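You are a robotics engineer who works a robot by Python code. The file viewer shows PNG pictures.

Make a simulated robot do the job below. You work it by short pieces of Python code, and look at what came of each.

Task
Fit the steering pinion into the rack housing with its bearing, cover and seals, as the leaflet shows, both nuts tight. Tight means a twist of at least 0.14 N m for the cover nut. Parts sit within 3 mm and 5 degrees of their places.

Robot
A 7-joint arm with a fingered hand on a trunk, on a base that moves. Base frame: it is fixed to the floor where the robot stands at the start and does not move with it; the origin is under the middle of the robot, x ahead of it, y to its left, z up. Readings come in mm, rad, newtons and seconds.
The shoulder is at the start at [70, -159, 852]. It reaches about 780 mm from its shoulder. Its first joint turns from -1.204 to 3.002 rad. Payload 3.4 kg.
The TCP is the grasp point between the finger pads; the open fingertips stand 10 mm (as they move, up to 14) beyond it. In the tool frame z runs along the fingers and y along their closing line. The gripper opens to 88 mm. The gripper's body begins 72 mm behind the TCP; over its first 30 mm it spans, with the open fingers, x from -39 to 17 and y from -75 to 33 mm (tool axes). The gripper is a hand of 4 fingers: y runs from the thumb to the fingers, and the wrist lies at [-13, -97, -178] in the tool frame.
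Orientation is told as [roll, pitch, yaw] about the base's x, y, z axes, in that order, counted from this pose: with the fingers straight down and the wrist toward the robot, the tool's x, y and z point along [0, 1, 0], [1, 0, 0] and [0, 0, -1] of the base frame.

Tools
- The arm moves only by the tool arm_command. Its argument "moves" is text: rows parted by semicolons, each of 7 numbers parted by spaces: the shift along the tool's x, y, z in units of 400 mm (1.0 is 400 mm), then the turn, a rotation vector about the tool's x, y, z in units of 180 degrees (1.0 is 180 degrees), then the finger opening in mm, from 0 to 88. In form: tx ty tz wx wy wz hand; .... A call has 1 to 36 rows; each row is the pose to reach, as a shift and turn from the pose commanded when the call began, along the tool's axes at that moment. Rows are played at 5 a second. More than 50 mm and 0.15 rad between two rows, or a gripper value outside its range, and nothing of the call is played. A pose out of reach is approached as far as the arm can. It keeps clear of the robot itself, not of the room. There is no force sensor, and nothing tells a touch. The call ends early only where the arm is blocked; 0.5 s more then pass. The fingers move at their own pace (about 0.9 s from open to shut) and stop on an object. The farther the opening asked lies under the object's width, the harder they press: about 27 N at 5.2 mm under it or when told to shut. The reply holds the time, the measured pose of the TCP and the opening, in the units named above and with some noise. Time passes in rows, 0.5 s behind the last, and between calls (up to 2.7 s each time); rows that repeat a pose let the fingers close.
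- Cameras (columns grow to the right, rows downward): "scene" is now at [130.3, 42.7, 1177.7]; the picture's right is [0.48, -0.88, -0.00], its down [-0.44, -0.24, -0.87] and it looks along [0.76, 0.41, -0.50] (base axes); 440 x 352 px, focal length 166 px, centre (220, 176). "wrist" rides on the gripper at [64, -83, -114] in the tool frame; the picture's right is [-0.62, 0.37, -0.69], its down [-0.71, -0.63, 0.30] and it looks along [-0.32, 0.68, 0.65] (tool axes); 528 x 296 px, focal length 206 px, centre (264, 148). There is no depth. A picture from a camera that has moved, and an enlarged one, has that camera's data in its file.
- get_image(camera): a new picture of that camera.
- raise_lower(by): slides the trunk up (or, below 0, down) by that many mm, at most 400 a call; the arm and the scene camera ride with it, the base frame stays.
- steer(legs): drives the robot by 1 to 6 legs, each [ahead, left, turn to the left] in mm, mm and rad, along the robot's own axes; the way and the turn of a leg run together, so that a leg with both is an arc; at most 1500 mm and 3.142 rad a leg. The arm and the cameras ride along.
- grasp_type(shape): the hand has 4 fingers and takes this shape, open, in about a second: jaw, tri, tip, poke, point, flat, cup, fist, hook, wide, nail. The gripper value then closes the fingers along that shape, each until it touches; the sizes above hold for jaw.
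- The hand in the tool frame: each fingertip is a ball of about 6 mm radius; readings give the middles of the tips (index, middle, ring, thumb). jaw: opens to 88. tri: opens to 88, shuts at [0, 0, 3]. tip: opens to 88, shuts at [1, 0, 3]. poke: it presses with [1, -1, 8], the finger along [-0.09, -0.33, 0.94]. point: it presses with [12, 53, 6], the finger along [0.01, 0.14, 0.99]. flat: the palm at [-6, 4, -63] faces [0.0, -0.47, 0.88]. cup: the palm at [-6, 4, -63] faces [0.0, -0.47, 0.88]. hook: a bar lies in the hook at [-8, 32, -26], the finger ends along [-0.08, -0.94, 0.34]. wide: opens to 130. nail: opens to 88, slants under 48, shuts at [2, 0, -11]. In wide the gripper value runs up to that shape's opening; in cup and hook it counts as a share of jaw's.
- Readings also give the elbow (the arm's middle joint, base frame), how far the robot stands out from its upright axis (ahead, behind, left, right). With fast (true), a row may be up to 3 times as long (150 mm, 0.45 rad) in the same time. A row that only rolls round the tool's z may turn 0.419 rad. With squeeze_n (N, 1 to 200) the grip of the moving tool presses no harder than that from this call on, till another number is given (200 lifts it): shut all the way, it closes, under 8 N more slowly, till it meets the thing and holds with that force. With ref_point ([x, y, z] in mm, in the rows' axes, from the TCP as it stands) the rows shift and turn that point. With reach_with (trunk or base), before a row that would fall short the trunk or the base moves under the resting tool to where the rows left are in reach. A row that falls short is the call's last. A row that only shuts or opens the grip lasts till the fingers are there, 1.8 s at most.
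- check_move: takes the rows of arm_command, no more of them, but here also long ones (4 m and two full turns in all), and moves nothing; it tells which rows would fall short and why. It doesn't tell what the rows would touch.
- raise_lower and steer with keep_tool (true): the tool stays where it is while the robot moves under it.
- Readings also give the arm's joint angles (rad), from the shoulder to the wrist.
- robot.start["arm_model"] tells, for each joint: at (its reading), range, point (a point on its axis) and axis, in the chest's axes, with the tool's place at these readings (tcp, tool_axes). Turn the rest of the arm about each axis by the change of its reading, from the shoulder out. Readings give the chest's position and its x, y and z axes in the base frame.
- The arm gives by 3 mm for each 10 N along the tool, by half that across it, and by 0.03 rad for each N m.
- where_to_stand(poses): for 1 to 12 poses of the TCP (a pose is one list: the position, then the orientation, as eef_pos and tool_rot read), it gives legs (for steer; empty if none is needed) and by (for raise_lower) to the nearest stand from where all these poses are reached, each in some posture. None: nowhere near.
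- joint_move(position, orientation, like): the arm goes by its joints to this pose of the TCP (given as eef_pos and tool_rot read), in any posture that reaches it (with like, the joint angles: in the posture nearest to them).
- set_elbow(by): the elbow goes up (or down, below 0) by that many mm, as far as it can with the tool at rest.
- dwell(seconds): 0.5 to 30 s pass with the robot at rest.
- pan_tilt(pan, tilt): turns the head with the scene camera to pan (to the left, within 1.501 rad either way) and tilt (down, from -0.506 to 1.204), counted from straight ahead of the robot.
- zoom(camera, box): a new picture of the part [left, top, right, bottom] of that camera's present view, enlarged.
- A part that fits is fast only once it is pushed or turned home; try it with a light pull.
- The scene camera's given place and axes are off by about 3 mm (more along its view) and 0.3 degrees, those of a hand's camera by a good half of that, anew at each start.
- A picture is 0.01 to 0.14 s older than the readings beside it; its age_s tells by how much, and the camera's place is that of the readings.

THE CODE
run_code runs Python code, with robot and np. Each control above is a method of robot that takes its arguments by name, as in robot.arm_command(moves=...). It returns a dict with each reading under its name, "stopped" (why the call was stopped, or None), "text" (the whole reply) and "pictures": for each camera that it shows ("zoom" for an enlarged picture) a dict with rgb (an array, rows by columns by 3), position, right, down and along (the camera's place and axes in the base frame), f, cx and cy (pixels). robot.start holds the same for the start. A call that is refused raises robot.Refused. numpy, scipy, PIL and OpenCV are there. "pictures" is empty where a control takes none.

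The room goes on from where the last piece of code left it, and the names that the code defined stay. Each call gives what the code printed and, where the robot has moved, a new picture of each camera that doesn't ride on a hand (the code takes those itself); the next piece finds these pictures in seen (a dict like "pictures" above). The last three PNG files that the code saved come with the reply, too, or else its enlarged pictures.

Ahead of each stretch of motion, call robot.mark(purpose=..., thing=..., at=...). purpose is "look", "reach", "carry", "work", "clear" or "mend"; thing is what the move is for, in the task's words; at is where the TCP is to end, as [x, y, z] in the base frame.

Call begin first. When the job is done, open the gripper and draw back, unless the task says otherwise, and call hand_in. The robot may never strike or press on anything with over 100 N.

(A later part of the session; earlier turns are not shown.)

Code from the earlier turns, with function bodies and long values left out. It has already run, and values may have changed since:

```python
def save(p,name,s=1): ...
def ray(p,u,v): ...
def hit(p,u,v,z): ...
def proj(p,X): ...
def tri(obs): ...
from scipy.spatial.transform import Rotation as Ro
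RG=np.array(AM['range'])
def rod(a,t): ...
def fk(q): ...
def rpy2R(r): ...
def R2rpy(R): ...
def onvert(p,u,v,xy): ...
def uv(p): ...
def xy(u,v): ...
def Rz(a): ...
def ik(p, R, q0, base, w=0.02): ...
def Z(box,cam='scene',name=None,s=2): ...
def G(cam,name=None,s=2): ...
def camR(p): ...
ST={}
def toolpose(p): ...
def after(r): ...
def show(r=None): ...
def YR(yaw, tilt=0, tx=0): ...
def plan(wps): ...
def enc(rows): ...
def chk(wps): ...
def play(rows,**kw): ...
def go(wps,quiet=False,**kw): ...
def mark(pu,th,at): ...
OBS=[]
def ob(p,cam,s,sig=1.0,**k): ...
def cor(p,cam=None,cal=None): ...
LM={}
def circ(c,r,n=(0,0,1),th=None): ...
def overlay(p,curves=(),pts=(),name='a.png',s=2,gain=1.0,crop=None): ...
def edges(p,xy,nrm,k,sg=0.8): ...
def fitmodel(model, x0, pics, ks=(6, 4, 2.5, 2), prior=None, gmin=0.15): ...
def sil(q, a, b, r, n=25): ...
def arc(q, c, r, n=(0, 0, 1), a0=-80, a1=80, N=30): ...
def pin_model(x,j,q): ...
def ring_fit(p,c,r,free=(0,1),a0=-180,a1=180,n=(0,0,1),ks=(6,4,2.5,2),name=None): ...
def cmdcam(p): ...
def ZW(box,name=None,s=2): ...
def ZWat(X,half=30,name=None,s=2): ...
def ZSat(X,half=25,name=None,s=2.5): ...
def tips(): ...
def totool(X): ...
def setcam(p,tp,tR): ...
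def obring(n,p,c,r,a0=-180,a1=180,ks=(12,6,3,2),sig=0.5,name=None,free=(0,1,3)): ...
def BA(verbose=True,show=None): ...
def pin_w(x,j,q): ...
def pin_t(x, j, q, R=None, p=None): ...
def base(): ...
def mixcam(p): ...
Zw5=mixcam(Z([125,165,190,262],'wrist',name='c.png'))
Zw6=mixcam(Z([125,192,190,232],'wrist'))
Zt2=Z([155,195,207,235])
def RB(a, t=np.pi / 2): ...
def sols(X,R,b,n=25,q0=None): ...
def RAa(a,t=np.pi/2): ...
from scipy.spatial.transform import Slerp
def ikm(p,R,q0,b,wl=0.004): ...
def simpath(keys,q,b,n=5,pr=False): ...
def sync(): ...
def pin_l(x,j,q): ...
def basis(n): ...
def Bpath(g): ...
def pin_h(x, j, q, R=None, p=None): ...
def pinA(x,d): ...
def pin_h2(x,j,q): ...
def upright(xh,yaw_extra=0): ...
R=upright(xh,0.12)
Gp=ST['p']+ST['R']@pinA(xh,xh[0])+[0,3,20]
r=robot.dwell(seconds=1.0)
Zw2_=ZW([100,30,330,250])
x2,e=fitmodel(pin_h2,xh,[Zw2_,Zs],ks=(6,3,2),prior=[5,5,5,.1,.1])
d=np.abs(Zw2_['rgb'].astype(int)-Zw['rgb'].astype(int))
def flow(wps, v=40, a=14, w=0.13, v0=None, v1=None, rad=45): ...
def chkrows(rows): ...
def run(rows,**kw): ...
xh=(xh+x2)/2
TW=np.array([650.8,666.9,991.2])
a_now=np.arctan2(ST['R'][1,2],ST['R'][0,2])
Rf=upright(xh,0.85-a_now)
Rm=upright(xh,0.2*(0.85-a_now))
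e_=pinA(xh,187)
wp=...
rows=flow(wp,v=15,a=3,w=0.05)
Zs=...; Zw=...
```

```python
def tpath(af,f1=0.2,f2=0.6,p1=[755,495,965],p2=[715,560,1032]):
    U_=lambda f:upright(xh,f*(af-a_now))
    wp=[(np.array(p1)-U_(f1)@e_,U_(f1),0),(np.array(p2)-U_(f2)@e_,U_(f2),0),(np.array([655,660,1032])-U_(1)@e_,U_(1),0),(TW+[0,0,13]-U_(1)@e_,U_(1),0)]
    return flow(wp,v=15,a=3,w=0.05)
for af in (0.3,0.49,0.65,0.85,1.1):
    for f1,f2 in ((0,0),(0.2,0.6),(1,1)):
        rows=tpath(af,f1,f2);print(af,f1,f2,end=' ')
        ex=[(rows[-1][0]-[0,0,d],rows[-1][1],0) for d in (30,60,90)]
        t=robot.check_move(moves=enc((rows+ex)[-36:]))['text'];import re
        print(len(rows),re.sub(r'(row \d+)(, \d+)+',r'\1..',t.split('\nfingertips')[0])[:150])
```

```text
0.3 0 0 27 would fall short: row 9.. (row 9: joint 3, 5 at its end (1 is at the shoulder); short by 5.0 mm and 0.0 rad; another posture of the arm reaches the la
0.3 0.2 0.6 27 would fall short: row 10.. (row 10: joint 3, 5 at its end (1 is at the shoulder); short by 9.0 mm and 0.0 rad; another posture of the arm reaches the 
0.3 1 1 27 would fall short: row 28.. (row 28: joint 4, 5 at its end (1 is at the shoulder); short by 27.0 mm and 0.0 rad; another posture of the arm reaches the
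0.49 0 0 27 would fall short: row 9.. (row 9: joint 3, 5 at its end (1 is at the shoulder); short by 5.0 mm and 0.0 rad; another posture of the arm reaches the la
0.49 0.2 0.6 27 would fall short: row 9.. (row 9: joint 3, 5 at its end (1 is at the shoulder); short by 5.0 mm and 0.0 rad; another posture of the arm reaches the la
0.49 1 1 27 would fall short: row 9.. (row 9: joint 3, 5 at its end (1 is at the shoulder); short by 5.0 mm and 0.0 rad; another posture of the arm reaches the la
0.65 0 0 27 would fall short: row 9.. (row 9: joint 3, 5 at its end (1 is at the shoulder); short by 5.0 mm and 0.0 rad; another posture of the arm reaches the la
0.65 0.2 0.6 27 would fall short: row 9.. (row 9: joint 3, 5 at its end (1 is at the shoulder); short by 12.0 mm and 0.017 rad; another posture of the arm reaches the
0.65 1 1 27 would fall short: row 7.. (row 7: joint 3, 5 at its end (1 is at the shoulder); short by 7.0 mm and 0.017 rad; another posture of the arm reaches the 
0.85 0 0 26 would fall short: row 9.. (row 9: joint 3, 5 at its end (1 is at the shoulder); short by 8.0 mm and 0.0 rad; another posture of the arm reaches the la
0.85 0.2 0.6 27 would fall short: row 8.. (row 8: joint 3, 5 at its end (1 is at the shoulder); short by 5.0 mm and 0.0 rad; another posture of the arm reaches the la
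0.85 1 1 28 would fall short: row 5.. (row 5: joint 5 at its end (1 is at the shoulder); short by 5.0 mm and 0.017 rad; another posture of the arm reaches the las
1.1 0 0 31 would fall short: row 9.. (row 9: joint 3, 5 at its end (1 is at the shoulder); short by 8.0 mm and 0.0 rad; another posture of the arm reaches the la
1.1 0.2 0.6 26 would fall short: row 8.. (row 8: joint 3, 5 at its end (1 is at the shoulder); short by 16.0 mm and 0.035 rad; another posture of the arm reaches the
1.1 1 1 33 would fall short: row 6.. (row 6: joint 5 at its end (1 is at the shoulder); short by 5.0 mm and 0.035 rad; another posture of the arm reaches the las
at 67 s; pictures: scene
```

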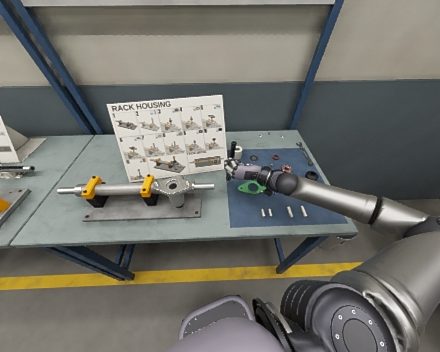

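```python
def jac(q):
    t,R,_=fk(q);J=np.zeros((6,7))
    for i in range(7):
        d=q.copy();d[i]+=1e-5;t2,R2,_=fk(d);J[:3,i]=(t2-t)/1e-3;J[3:,i]=Ro.from_matrix(R2@R.T).as_rotvec()/1e-5
    return J
def selfmotion(p,R,q0,b,n=60,every=4):
    out=[]
    q0=ik(p,R,q0,b)[0]
    for sgn in (1,-1):
        q=q0.copy();prev=None;L=[]
        for i in range(n):
            v=np.linalg.svd(jac(q))[2][-1]
            if prev is None: v=v*sgn*np.sign(v[0]-v[2])
            elif v@prev<0: v=-v
            prev=v;qn=q+0.1*v
            if (qn<RG[:,0]).any() or (qn>RG[:,1]).any(): break
            q,e1,e2,P=ik(p,R,qn,b);L.append((q,P[3]))
        out=L[::-1]+out if sgn<0 else L
    for q,E in out[::every]+out[-1:]: print('   ',q.round(2),E.round())
qn=np.array(ST['r']['joint angles']);b=base()
print('now');selfmotion(ST['p'],ST['R'],qn,b)
for af in (0.6,0.85):
  R=upright(xh,af-a_now)
  for z in (1030,915):
    print(af,z);selfmotion(np.array([651,667,z])-R@e_,R,np.array([2.6,.9,.3,2.2,-2.2,.8,-.8]),b)
```

```text
now
    [ 0.22  1.61  2.56  2.09 -2.31  0.4  -0.83] [ 457.  114. 1107.]
    [ 0.5   1.6   2.29  2.09 -2.34  0.39 -0.8 ] [ 456.  114. 1103.]
    [ 0.79  1.6   2.01  2.09 -2.36  0.38 -0.78] [ 455.  113. 1101.]
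    [ 1.07  1.59  1.73  2.09 -2.38  0.38 -0.77] [ 455.  113. 1099.]
    [ 1.36  1.59  1.45  2.09 -2.4   0.37 -0.76] [ 454.  113. 1098.]
    [ 1.64  1.59  1.17  2.09 -2.41  0.37 -0.74] [ 454.  113. 1096.]
    [ 2.    1.6   0.82  2.09 -2.44  0.36 -0.72] [ 453.  112. 1093.]
    [ 2.28  1.61  0.54  2.09 -2.49  0.35 -0.68] [ 451.  112. 1089.]
    [ 2.54  1.65  0.3   2.09 -2.6   0.33 -0.59] [ 448.  111. 1079.]
    [ 2.7   1.72  0.19  2.09 -2.85  0.3  -0.38] [ 442.  111. 1060.]
    [ 2.7   1.72  0.19  2.09 -2.85  0.3  -0.38] [ 442.  111. 1060.]
0.6 1030
    [ 2.12  1.1   1.23  2.39  0.24  0.39 -2.97] [ 543.  196. 1177.]
    [ 2.3   1.06  1.04  2.39  0.06  0.38 -2.73] [ 536.  198. 1201.]
    [ 2.46  1.    0.88  2.39 -0.14  0.38 -2.47] [ 526.  203. 1225.]
    [ 2.59  0.92  0.73  2.39 -0.34  0.41 -2.2 ] [ 515.  212. 1252.]
    [ 2.72  0.82  0.58  2.39 -0.54  0.46 -1.92] [ 499.  225. 1281.]
    [ 2.86  0.63  0.42  2.39 -0.74  0.59 -1.59] [ 472.  256. 1322.]
    [ 2.94  0.42  0.3   2.39 -0.83  0.74 -1.35] [ 442.  295. 1354.]
    [ 2.96  0.37  0.27  2.39 -0.85  0.78 -1.29] [ 433.  307. 1360.]
0.6 915
    [ 1.36  1.12  1.57  2.4  -0.23  0.43 -2.98] [ 553.  197. 1075.]
    [ 1.57  1.11  1.34  2.4  -0.38  0.45 -2.78] [ 558.  200. 1100.]
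    [ 1.79  1.07  1.11  2.4  -0.51  0.5  -2.57] [ 561.  206. 1127.]
    [ 2.    1.01  0.89  2.4  -0.63  0.57 -2.37] [ 563.  217. 1160.]
    [ 2.2   0.89  0.67  2.39 -0.73  0.66 -2.16] [ 562.  236. 1199.]
    [ 2.36  0.71  0.48  2.39 -0.81  0.81 -1.95] [ 555.  269. 1244.]
    [ 2.5   0.43  0.3   2.39 -0.83  1.03 -1.69] [ 534.  331. 1296.]
    [ 2.57  0.17  0.19  2.39 -0.8   1.21 -1.49] [ 507.  392. 1323.]
    [ 2.61 -0.1   0.09  2.39 -0.74  1.4  -1.3 ] [ 473.  456. 1330.]
    [ 2.62 -0.37  0.    2.39 -0.64  1.56 -1.09] [ 436.  518. 1317.]
    [ 2.62 -0.37  0.    2.39 -0.64  1.56 -1.09] [ 436.  518. 1317.]
0.85 1030
    [ 2.15  1.14  1.15  2.26 -2.8   0.05  0.02] [ 535.  185. 1173.]
    [ 2.19  1.14  1.11  2.26 -2.52  0.06 -0.26] [ 534.  185. 1177.]
    [ 2.24  1.13  1.06  2.26 -2.23  0.07 -0.53] [ 532.  186. 1183.]
    [ 2.33  1.1   0.95  2.26 -1.96  0.11 -0.78] [ 529.  188. 1196.]
    [ 2.49  1.03  0.77  2.26 -1.74  0.21 -0.95] [ 521.  194. 1221.]
    [ 2.72  0.85  0.49  2.26 -1.57  0.43 -1.01] [ 500.  218. 1274.]
    [ 2.84  0.63  0.3   2.26 -1.47  0.65 -0.98] [ 476.  254. 1318.]
    [ 2.91  0.38  0.16  2.26 -1.38  0.9  -0.93] [ 449.  306. 1353.]
    [ 2.94  0.12  0.04  2.26 -1.28  1.15 -0.86] [ 421.  367. 1372.]
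    [ 2.93 -0.15 -0.08  2.26 -1.17  1.39 -0.77] [ 395.  433. 1370.]
    [ 2.91 -0.34 -0.17  2.26 -1.08  1.56 -0.69] [ 380.  481. 1357.]
0.85 915
    [ 1.3   1.18  1.66  2.26 -2.84  0.02 -0.38] [ 543.  184. 1072.]
    [ 1.32  1.18  1.64  2.26 -2.56  0.03 -0.66] [ 543.  184. 1074.]
    [ 1.35  1.18  1.61  2.26 -2.27  0.03 -0.94] [ 544.  184. 1077.]
    [ 1.41  1.18  1.54  2.26 -1.99  0.05 -1.2 ] [ 545.  185. 1083.]
    [ 1.56  1.17  1.38  2.26 -1.75  0.11 -1.41] [ 547.  186. 1098.]
    [ 1.79  1.14  1.12  2.26 -1.63  0.2  -1.49] [ 550.  192. 1124.]
    [ 2.04  1.07  0.85  2.26 -1.55  0.33 -1.5 ] [ 553.  202. 1158.]
    [ 2.25  0.93  0.59  2.26 -1.48  0.5  -1.48] [ 554.  223. 1200.]
    [ 2.44  0.67  0.33  2.26 -1.39  0.77 -1.42] [ 547.  272. 1259.]
    [ 2.51  0.43  0.18  2.26 -1.31  1.01 -1.35] [ 533.  327. 1296.]
    [ 2.54  0.17  0.06  2.26 -1.21  1.25 -1.26] [ 513.  390. 1318.]
    [ 2.55 -0.1  -0.05  2.26 -1.1   1.49 -1.15] [ 488.  456. 1320.]
    [ 2.52 -0.35 -0.17  2.26 -0.96  1.7  -1.03] [ 460.  517. 1303.]
    [ 2.52 -0.35 -0.17  2.26 -0.96  1.7  -1.03] [ 460.  517. 1303.]
at 67 s; pictures: none, as the robot has not moved
```

```python
def tpath(a1,a2,af,p1=[755,495,965],p2=[715,560,1032]):
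    U_=lambda a:upright(xh,a-a_now)
    wp=[(np.array(p1)-U_(a1)@e_,U_(a1),0),(np.array(p2)-U_(a2)@e_,U_(a2),0),(np.array([655,660,1032])-U_(af)@e_,U_(af),0),(TW+[0,0,13]-U_(af)@e_,U_(af),0)]
    return flow(wp,v=15,a=3,w=0.05)
for a1 in (0.2,0.3):
  for a2 in (0.3,0.4):
    for af in (0.55,0.65,0.75):
        rows=tpath(a1,a2,af);print(a1,a2,af,end=' ')
        ex=[(rows[-1][0]-[0,0,d],rows[-1][1],0) for d in (30,60,95)]
        t=robot.check_move(moves=enc((rows+ex)[-36:]))['text']
        print(len(rows),re.sub(r'(row \d+)(, \d+)+',r'\1..',t.split('\nfingertips')[0])[:130])
```

```text
0.2 0.3 0.55 27 every row is in reach
0.2 0.3 0.65 27 every row is in reach
0.2 0.3 0.75 28 would fall short: row 10 (row 10: joint 1, 5 at its end (1 is at the shoulder); short by 5.0 mm and 0.0 rad; another posture of th
0.2 0.4 0.55 27 every row is in reach
0.2 0.4 0.65 27 every row is in reach
0.2 0.4 0.75 27 every row is in reach
0.3 0.3 0.55 27 every row is in reach
0.3 0.3 0.65 27 every row is in reach
0.3 0.3 0.75 28 every row is in reach
0.3 0.4 0.55 27 every row is in reach
0.3 0.4 0.65 27 every row is in reach
0.3 0.4 0.75 26 every row is in reach
at 67 s; pictures: scene
```

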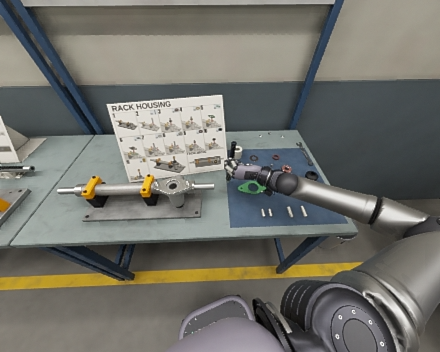

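```python
rows=tpath(0.25,0.36,0.65)
if chkrows(rows):
    run(rows)
    Zw=ZW([40,0,330,250],'a.png');Zs=ZSat(TW+[0,0,80],45,'b.png')
```

```text
27 every row is in reach
t 74.9 stop None eef [646.4, 667.4, 1114.1] [-1.468, -0.061, 2.206] cam-derived [ 646.3  666.7 1113.9] [-1.4677 -0.0614  2.2035] 
 cmd [ 646.4  667.9 1113.9] [-1.4674 -0.0579  2.2047] w 9.2 [[10.1, 7.2, 3.4], [-7.1, 10.3, 4.3], [-21.2, -4.3, -55.1], [-1.8, -16.5, 1.3]] 
 q [1.707, 1.152, 1.562, 2.389, -2.775, -0.349, -0.133] elbow [550.5, 190.2, 1126.8] chest z 1105.7
at 75 s; pictures: scene, a.png, b.png
```

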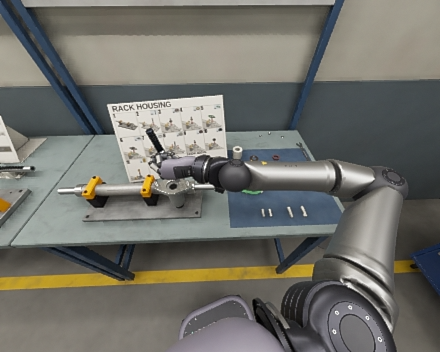

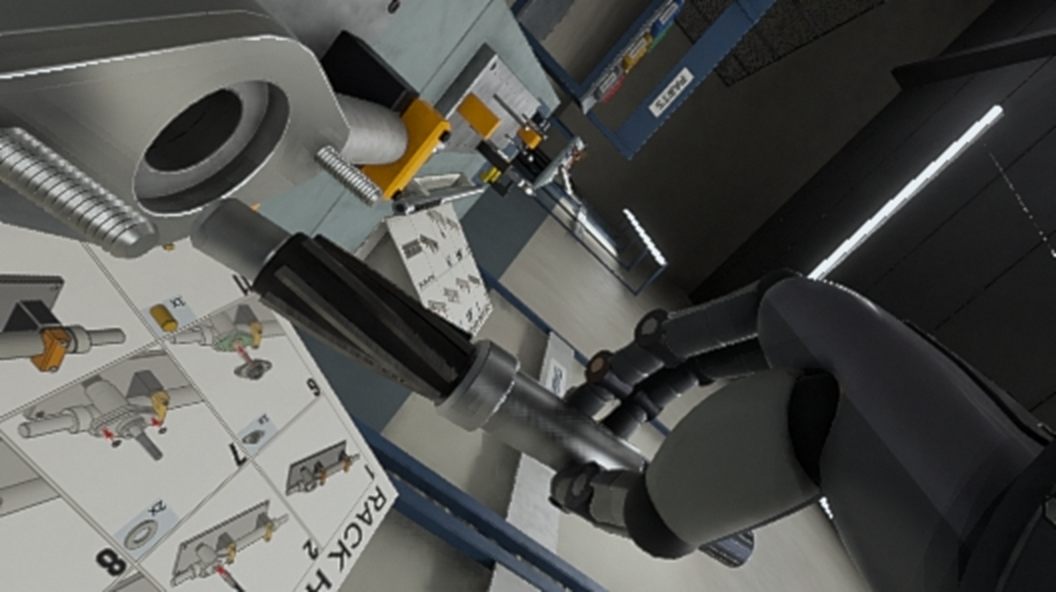

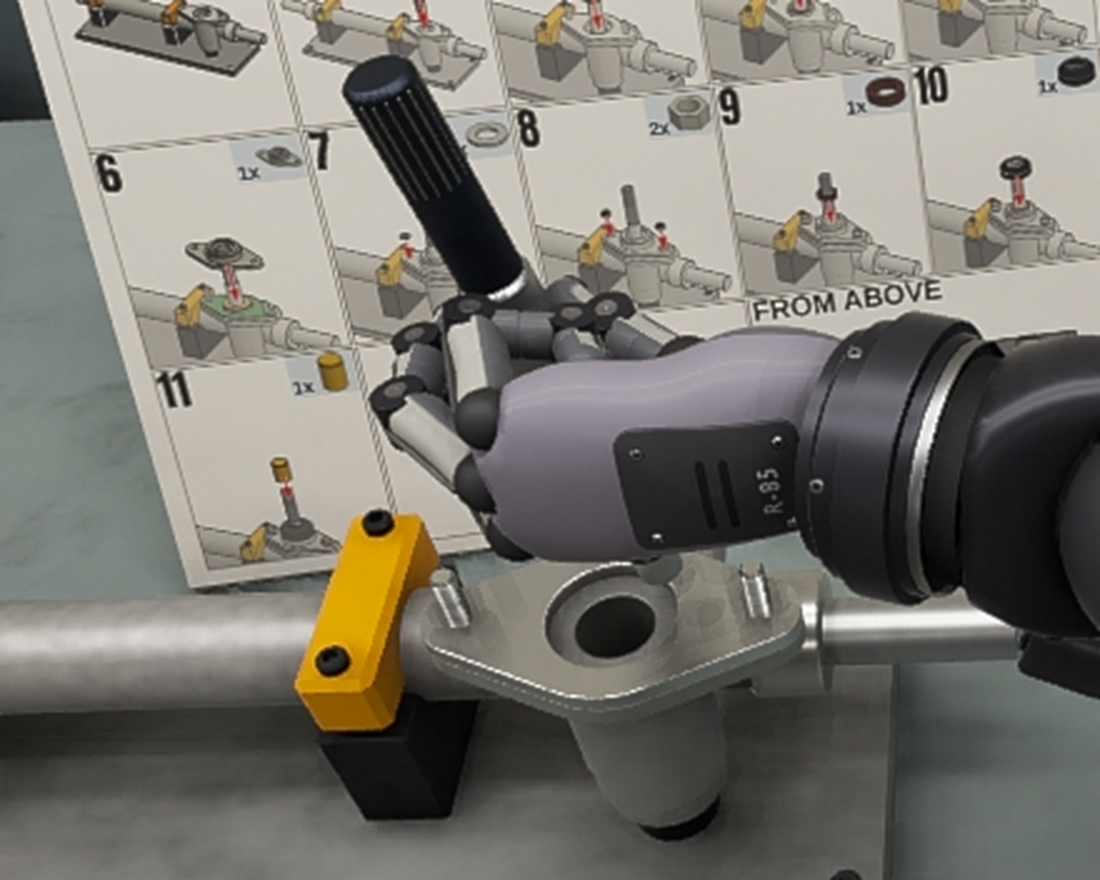

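```python
T=tri([(cor(Zs),380/2.5,80/2.5),(cor(Zw),738/2,548/2)]);Bt=tri([(cor(Zs),660/2.5,568/2.5),(cor(Zw),212/2,222/2)]);print(T,Bt)
a,b=totool(T[0]),totool(Bt[0]);s=(b-a)/(b-a)[0];c=a-s*a[0];print(c,s,np.linalg.norm(c-a))
Zw=ZW([70,40,300,245])
xh,e=fitmodel(pin_h2,[np.linalg.norm(c-a)-2,c[1],c[2],s[1],s[2]],[Zw,Zs],ks=(10,6,3,2),prior=[5,5,5,.1,.1]);print(xh.round(3),e)
overlay(Zw,pin_h2(xh,0,cor(Zw))+[circ(TW,21),circ(TW-[0,0,6.4],12.9)],[LM['sL'],LM['sR']],name='a.png',gain=1.6);overlay(Zs,pin_h2(xh,1,cor(Zs))+[circ(TW,21),circ(TW-[0,0,6.4],12.9)],[ST['p']+ST['R']@pinA(xh,187)],name='b.png',s=2.5,gain=1.4)
print(ST['p']+ST['R']@pinA(xh,187),ST['p']+ST['R']@pinA(xh,0))
Zw_b=ZW([0,10,170,115]);overlay(Zw_b,[circ(TW,21),circ(TW-[0,0,6.4],12.9)],[LM['sL'],LM['sR'],ST['p']+ST['R']@pinA(xh,187)],name='c.png',gain=1.4);
```

```text
(array([ 648.12216118,  676.38843633, 1190.79118895]), [0.58, 0.58]) (array([ 656.4152929 ,  648.94813902, 1007.51966184]), [0.43, 0.43])
[ 0.         -5.64991278  2.37830956] [ 1.         -0.20713488  0.05070504] 78.41426339053932
[79.508 -4.059  3.239 -0.181  0.104] 0.2559536195232867
[ 659.06111176  656.16541077 1006.61232835] [ 645.68733724  674.28232014 1192.25154767]
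at 75 s; pictures: a.png, b.png, c.png
```

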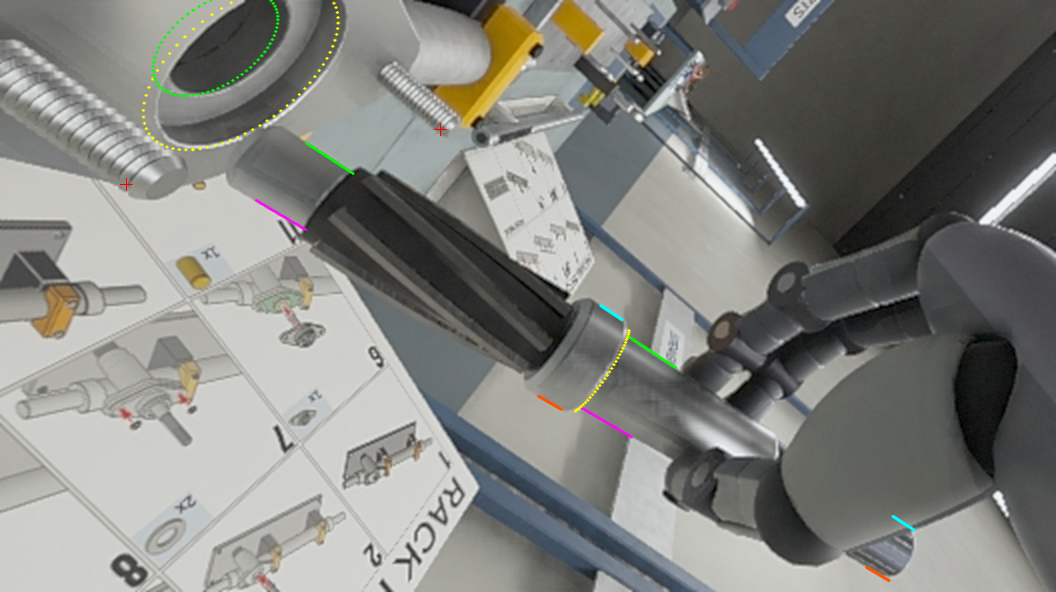

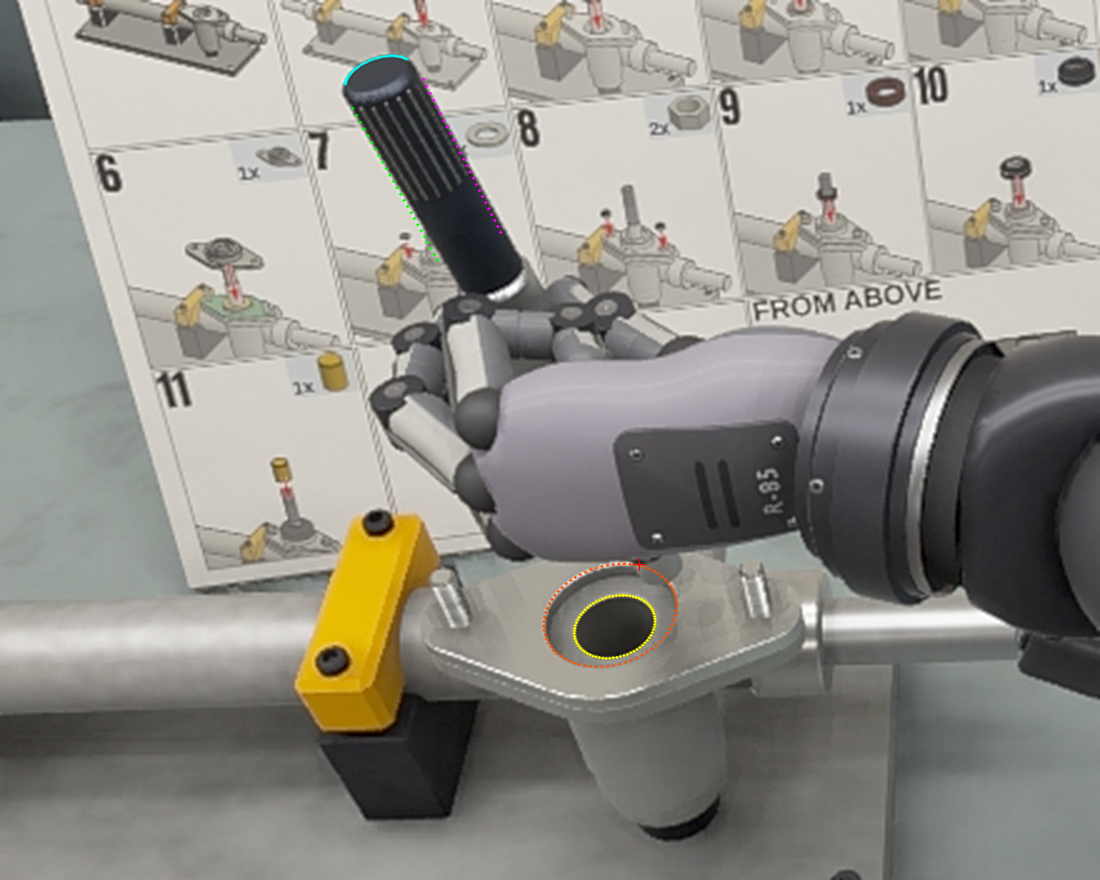

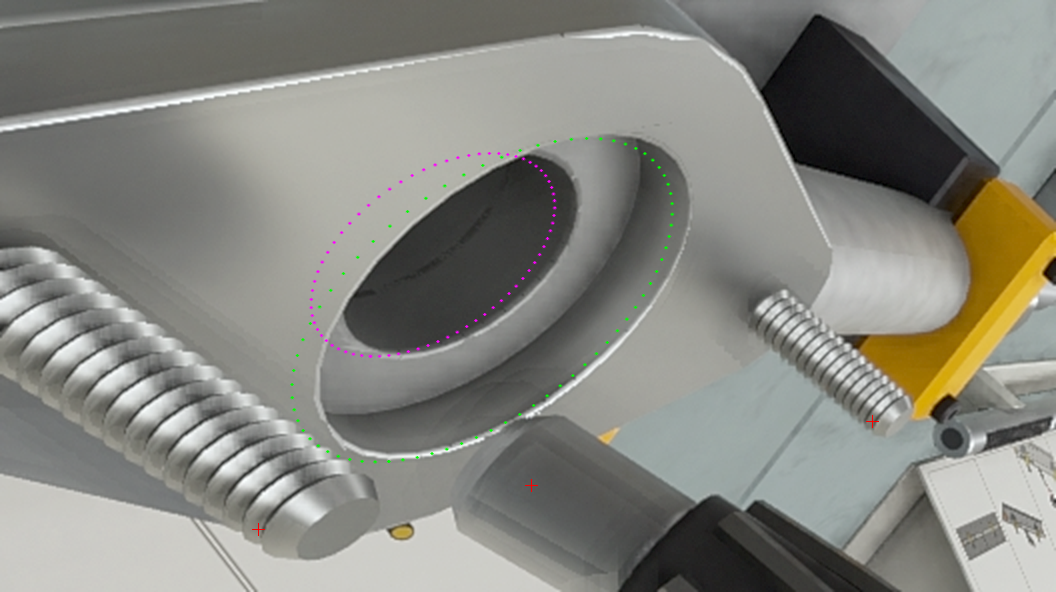

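```python
Zw_b=mixcam(Zw_b);Zw=mixcam(Zw)
ob(Zw_b,'w',2,1.5,sR=(334,531),sL=(891,423))
Zs_b=ZSat(TW,16)
def obc(n,p,c,r,a0,a1,sig=0.7,ks=(14,8,4,2),name=None): return obring(n,p,c,r,a0,a1,ks=ks,sig=sig,name=name,free=(0,1))
c0=hit(cor(Zw_b),520/2,285/2,TW[2])
y,e=ring_fit(Zw_b,c0,21.0,(0,1,2),ks=(12,8,4,2),name='a.png');print(y,e)
u,v=proj(cor(Zw_b),y[:3]);ob(Zw_b,'w',1,1.0,bore=(u,v))
ob(Zs,'s',2.5,0.8,sL=(443,578),sR=(753,570))
obc('inner',Zs_b,LM['inner'],12.9,-180,180,ks=(4,2))
obc('bore',Zw6,LM['bore'],21,110,250,ks=(4,2));obc('bore',Zt2,LM['bore'],21,110,250,ks=(4,2))
for o in OBS:
    if o[2]=='w' and np.linalg.norm(o[1]['position']-Zw5['position'])<0.01: o[1].pop('tp',None)
ob(Zs,'s',2.5,1.5,t1=(380,78));ob(Zw,'w',2,2,t1=(887,553))
BA(show=['sL','sR','bore','inner','rod','holder','shim','ptop','t1'])
```

```text
[649.55 668.69 991.39  21.  ] 0.28
inner [650.66 666.74 984.82  12.9 ] 0.15
bore [650.55 666.76 991.19  21.  ] 0.16
bore [650.54 666.6  991.19  21.  ] 0.15
cal [-1.1525  0.7546  0.1161  0.0013  0.0005  0.0028 -0.4638  0.1836 -2.2994  0.0001  0.0033  0.    ] 
sd [1.2116 1.0987 1.3729 0.0018 0.0015 0.0016 0.8854 0.7504 0.8863 0.0017 0.0021 0.0016]
rms 0.48 [('holder', 'w', array([ 3.1, -0.4]))]
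bore [650.  667.6 990.4] [0.6 1.  1.1]
holder [935.4 445.9 905.3] [0.9 0.9 1.4]
inner [649.1 667.6 986.3] [0.7 1.  1.4]
ptop [ 935.8  446.  1049.1] [1.  0.9 1.4]
rod [694.6 540.4 932.7] [0.8 1.  1.4]
sL [ 647.4  716.  1011.5] [0.6 1.1 1.1]
sR [ 653.4  619.7 1012.2] [0.6 1.  1. ]
shim [922.8 364.3 861.8] [0.8 1.  1.4]
t1 [ 650.3  678.1 1190.8] [1.3 1.3 1.3]
s [ 431.  548. 1400.] [ 0.09 -0.01  0.01] [ 0. -0.  0.]
w [ 832.  496. 1231.] [ 1.65 -0.83  0.25] [-1.  -1.2 -0.2]
s [ 130.   43. 1178.] [ 0.03 -0.09  0.01] [-0.  -0.  -0.3]
w [ 466.   62. 1193.] [ 0.9  -0.28  0.26] [ 0.  -1.  -0.7]
s [ 431.  549. 1400.] [-0.13  0.   -0.08] [-0.   0.1 -0.1]
w [ 845.  504. 1141.] [-1.1  -0.04 -0.26] [-0.2  0.8  0. ]
w [ 843.  498. 1171.] [-0.48  0.82 -0.13] [ 0.6  0.  -0.2]
w [ 543.  664. 1312.] [0.   0.55 0.73] [ 0.4 -0.6  1.1]
s [ 430.  548. 1400.] [-0.1  -0.04  0.01] [-0.   0.   0.1]
w [ 597.  531. 1057.] [ 0.11 -0.06 -0.08] [ 0.  -0.3  0.1]
s [ 331.  508. 1404.] [0.1  0.21 0.05] [ 0.1 -0.1  0.1]
at 75 s; pictures: a.png
```

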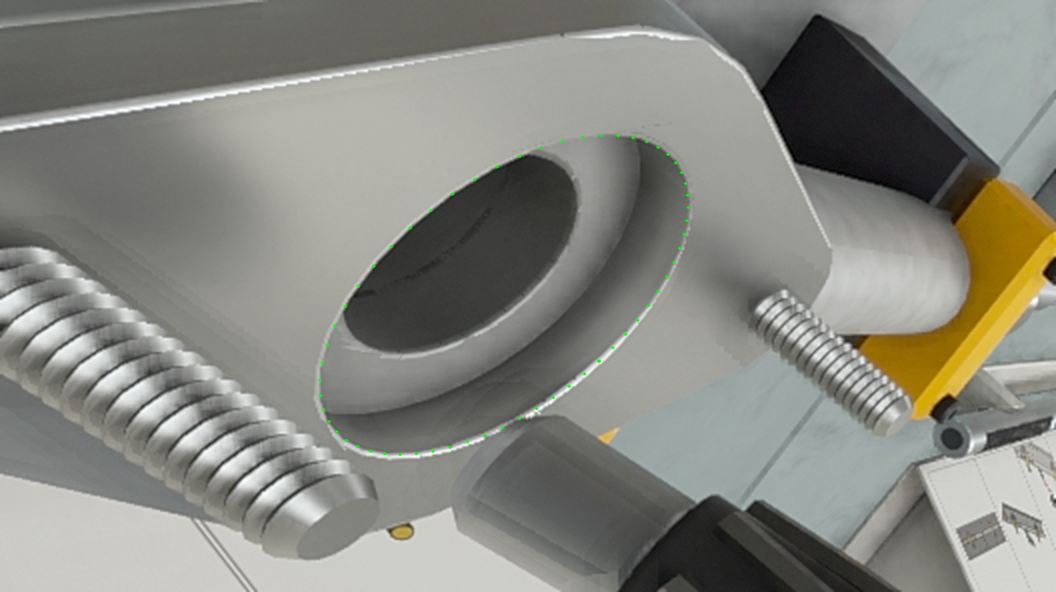

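```python
TW=np.array([650.1,667.7,991.0])
def pin_h3(x,j,q):
    R=ST['R'];p=ST['p'];ax=np.array([1,x[3],x[4]]);ax/=np.linalg.norm(ax)
    A=lambda d:p+R@(np.array([0,x[1],x[2]])+ax*(d-x[0]));n=R@ax
    if j==0: return sil(q,A(96),A(110),9.95)+sil(q,A(114),A(120),12.45)+[arc(q,A(112.3),12.45,n,-60,60)]+sil(q,A(174),A(183),7)
    return sil(q,A(3),A(55),8.45)+[arc(q,A(-1.5),7.7,-n,110,250)]
for x0 in ([78.4,-5.6,2.4,-.207,.05],[79,-5,2.5,-.195,.075]):
    x_,e=fitmodel(pin_h3,x0,[Zw,Zs],ks=(10,6,3,2),prior=[5,5,5,.1,.1]);print(x_.round(3),e)
xh=x_
overlay(Zw,pin_h3(xh,0,cor(Zw))+[circ(TW,21)],[LM['sL'],LM['sR']],name='a.png',gain=1.6);overlay(Zs,pin_h3(xh,1,cor(Zs))+[circ(TW,21),circ(ST['p']+ST['R']@pinA(xh,186),7)],name='b.png',s=2.5,gain=1.4)
print(ST['p']+ST['R']@pinA(xh,187),ST['p']+ST['R']@pinA(xh,0))
```

```text
[78.339 -4.472  4.22  -0.199  0.064] 0.22647850491901167
[78.351 -4.472  4.219 -0.199  0.065] 0.20751697922594908
[ 657.9290916   652.31287414 1005.6642139 ] [ 648.41210824  677.29751501 1190.7431018 ]
at 75 s; pictures: a.png, b.png
```

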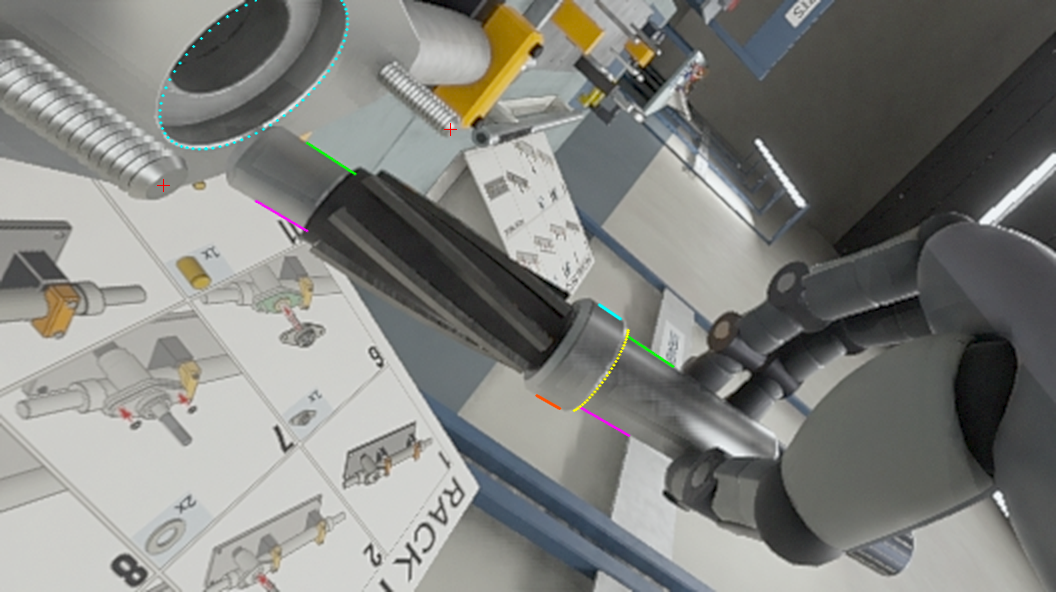

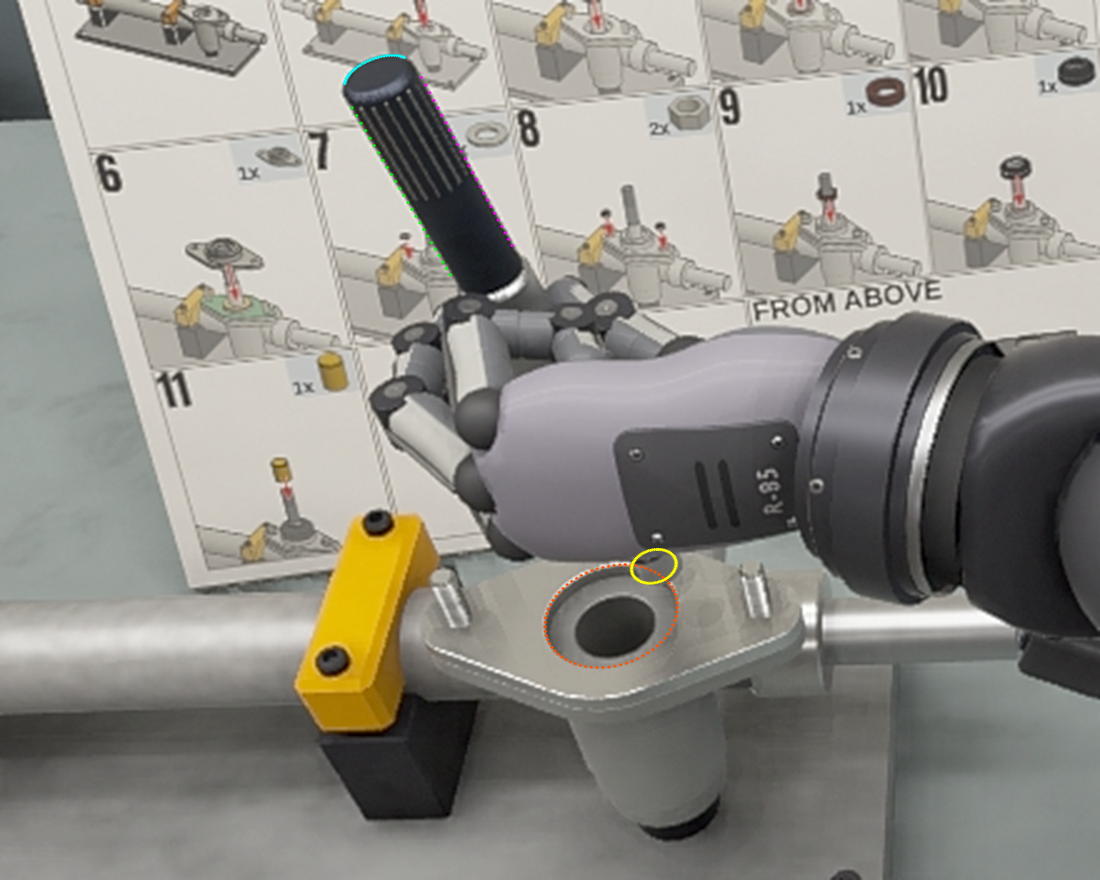

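```python
R=upright(xh,0.03);e_=pinA(xh,187)
rows=flow([(np.array([TW[0],TW[1],996])-R@e_,R,0)],v=6,a=3,w=0.03)
if chkrows(rows+[(rows[-1][0]-[0,0,d],R,0) for d in (30,60,88)]):
    run(rows)
    Zw=ZW([70,40,300,245]);Zs=ZSat(TW+[0,0,80],45)
    xh,e=fitmodel(pin_h3,xh,[Zw,Zs],ks=(16,10,6,3,2),prior=[5,5,5,.1,.1]);print(xh.round(3),e)
    overlay(Zw,pin_h3(xh,0,cor(Zw))+[circ(TW,21)],[LM['sL'],LM['sR']],name='a.png',gain=1.6);overlay(Zs,pin_h3(xh,1,cor(Zs))+[circ(TW,21),circ(ST['p']+ST['R']@pinA(xh,186),7)],name='b.png',s=2.5,gain=1.4)
    print(ST['p']+ST['R']@pinA(xh,187),ST['p']+ST['R']@pinA(xh,0))
```

```text
9 every row is in reach
t 76.6 stop None eef [642.8, 669.7, 1104.5] [-1.506, -0.197, 2.237] cam-derived [ 642.5  667.7 1104.9] [-1.5051 -0.1952  2.2371] 
 cmd [ 644.1  668.5 1105.8] [-1.5063 -0.1961  2.2397] w 9.8 [[10.1, 7.2, 3.4], [-7.1, 10.3, 4.3], [-21.2, -4.3, -55.1], [1.6, -18.3, 1.8]] 
 q [1.189, 1.131, 1.995, 2.393, -2.882, -0.309, -0.155] elbow [544.9, 195.1, 1063.5] chest z 1105.5
[75.454 -4.056  3.982 -0.144  0.044] 0.2550783998344651
[644.16744186 671.09747563 993.38138339] [ 653.38192156  665.68904329 1180.07589917]
at 77 s; pictures: scene, a.png, b.png
```

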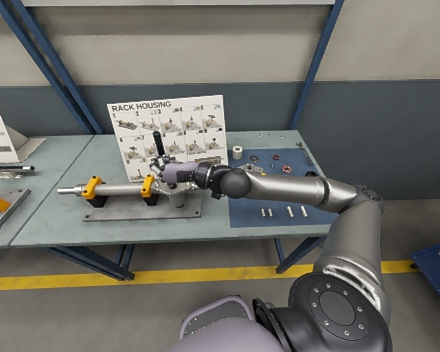

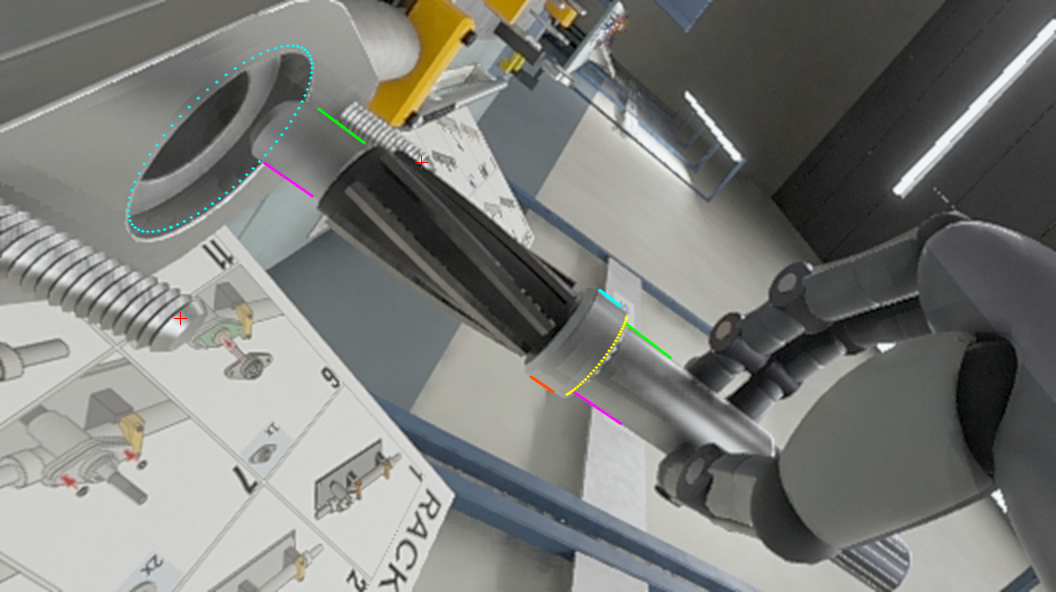

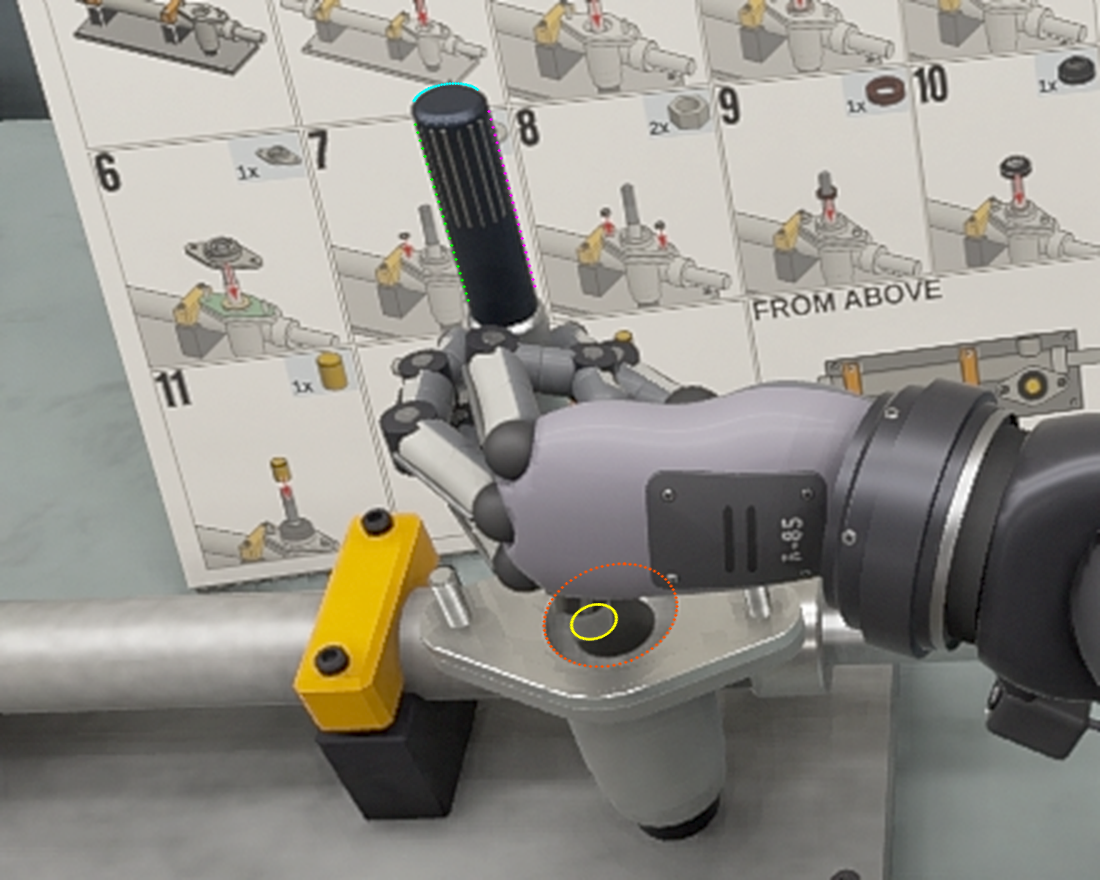

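```python
def half_up(xh,f):
    R1=upright(xh);return Slerp([0,1],Ro.from_matrix([ST['R'],R1]))(f).as_matrix()
R=half_up(xh,0.6);e_=pinA(xh,187);off=np.array([1.0,0,0])
rows=flow([(np.array([TW[0],TW[1],993])+off-R@e_,R,0),(np.array([TW[0],TW[1],977])+off-R@e_,R,0)],v=5,a=3,w=0.03,rad=2)
run(rows)
def meas_pin():
    global xh,Zw,Zs
    Zw=ZW([70,40,300,245]);Zs=ZSat(TW+[0,0,60],45)
    xh,e=fitmodel(pin_h4,xh,[Zw,Zs],ks=(14,10,6,3,2),prior=[5,5,5,.1,.1]);print(xh.round(3),e)
    overlay(Zw,pin_h4(xh,0,cor(Zw))+[circ(TW,21)],[LM['sL'],LM['sR']],name='a.png',gain=1.6);overlay(Zs,pin_h4(xh,1,cor(Zs))+[circ(TW,21)],name='b.png',s=2.5,gain=1.4)
    print('pilot',(ST['p']+ST['R']@pinA(xh,187)).round(1),'collar',(ST['p']+ST['R']@pinA(xh,122)).round(1),'top',(ST['p']+ST['R']@pinA(xh,0)).round(1))
def pin_h4(x,j,q):
    L=pin_h3(x,j,q);return L[:5] if j==0 else L
meas_pin()
```

```text
t 78.1 stop None eef [647.5, 668.0, 1088.0] [-1.517, -0.164, 2.24] cam-derived [ 646.5  666.7 1089. ] [-1.5177 -0.1628  2.2391] 
 cmd [ 647.7  667.  1089.4] [-1.5189 -0.1641  2.2419] w 10.0 [[7.5, 7.9, 3.3], [-6.4, 8.7, 4.1], [-21.2, -4.3, -55.1], [1.6, -18.3, 1.8]] 
 q [1.026, 1.112, 2.115, 2.386, -2.78, -0.298, -0.36] elbow [540.7, 193.0, 1042.2] chest z 1103.1
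[76.045 -3.681  3.397 -0.12   0.063] 0.2538337487339733
pilot [650.4 671.  977.8] collar [ 651.7  668.3 1042.7] top [ 654.1  663.2 1164.6]
at 78 s; pictures: scene, a.png, b.png
```

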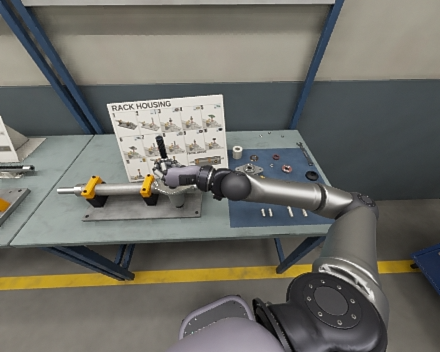

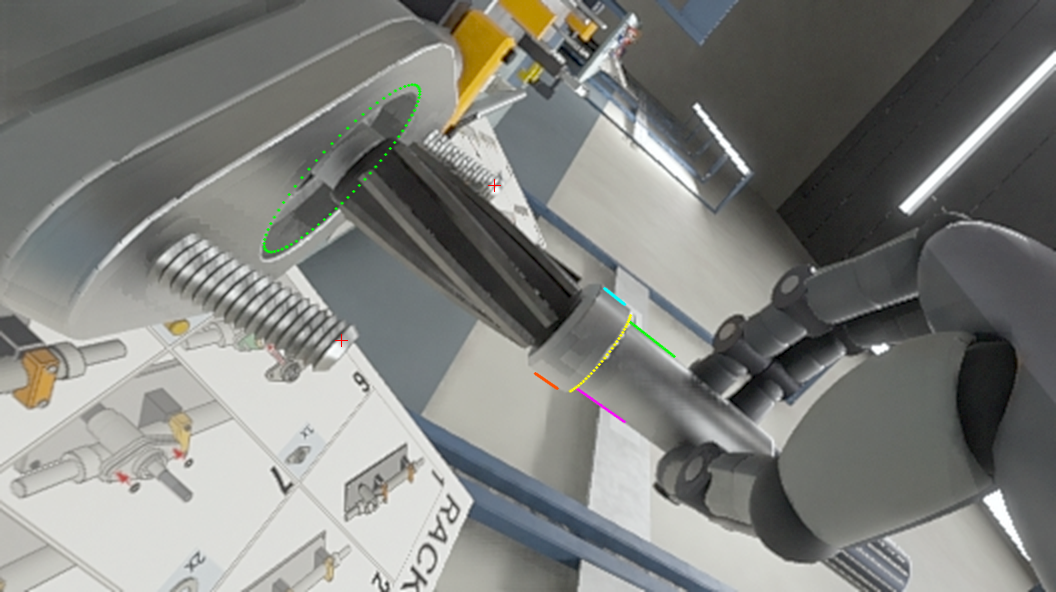

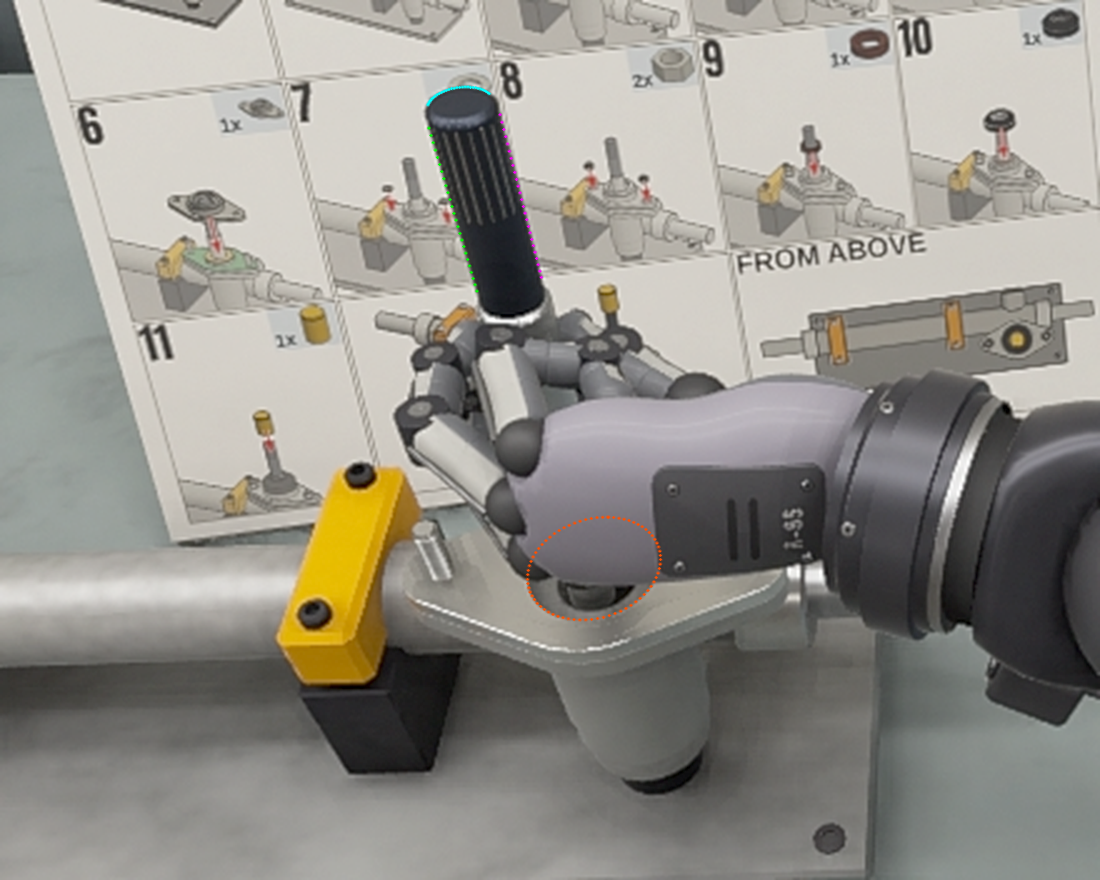

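```python
R=half_up(xh,0.7);e_=pinA(xh,172);off=np.array([0.7,-0.3,0])
rows=flow([(np.array([TW[0],TW[1],992])+off-R@e_,R,0)],v=3,a=3,w=0.02)
rows+=[(rows[-1][0]-[0,0,d],R,0) for d in (0,3,7,11,16,22,28)]
run(rows);meas_pin()
```

```text
t 80.4 stop None eef [647.6, 667.8, 1059.2] [-1.515, -0.133, 2.238] cam-derived [ 646.8  666.5 1060. ] [-1.5142 -0.1322  2.2392] 
 cmd [ 646.5  666.9 1060.6] [-1.5115 -0.1327  2.2408] w 11.5 [[4.4, 9.3, 2.8], [-6.7, 10.4, 4.2], [-21.2, -4.3, -55.1], [1.6, -18.3, 1.8]] 
 q [0.859, 1.086, 2.189, 2.374, -2.78, -0.279, -0.492] elbow [533.4, 193.1, 1017.1] chest z 1105.3
[75.71  -4.343  3.221 -0.082  0.045] 0.2048346188683821
pilot [646.9 669.  948.7] collar [ 649.7  667.  1013.6] top [ 654.9  663.3 1135.5]
at 80 s; pictures: scene, a.png, b.png
```

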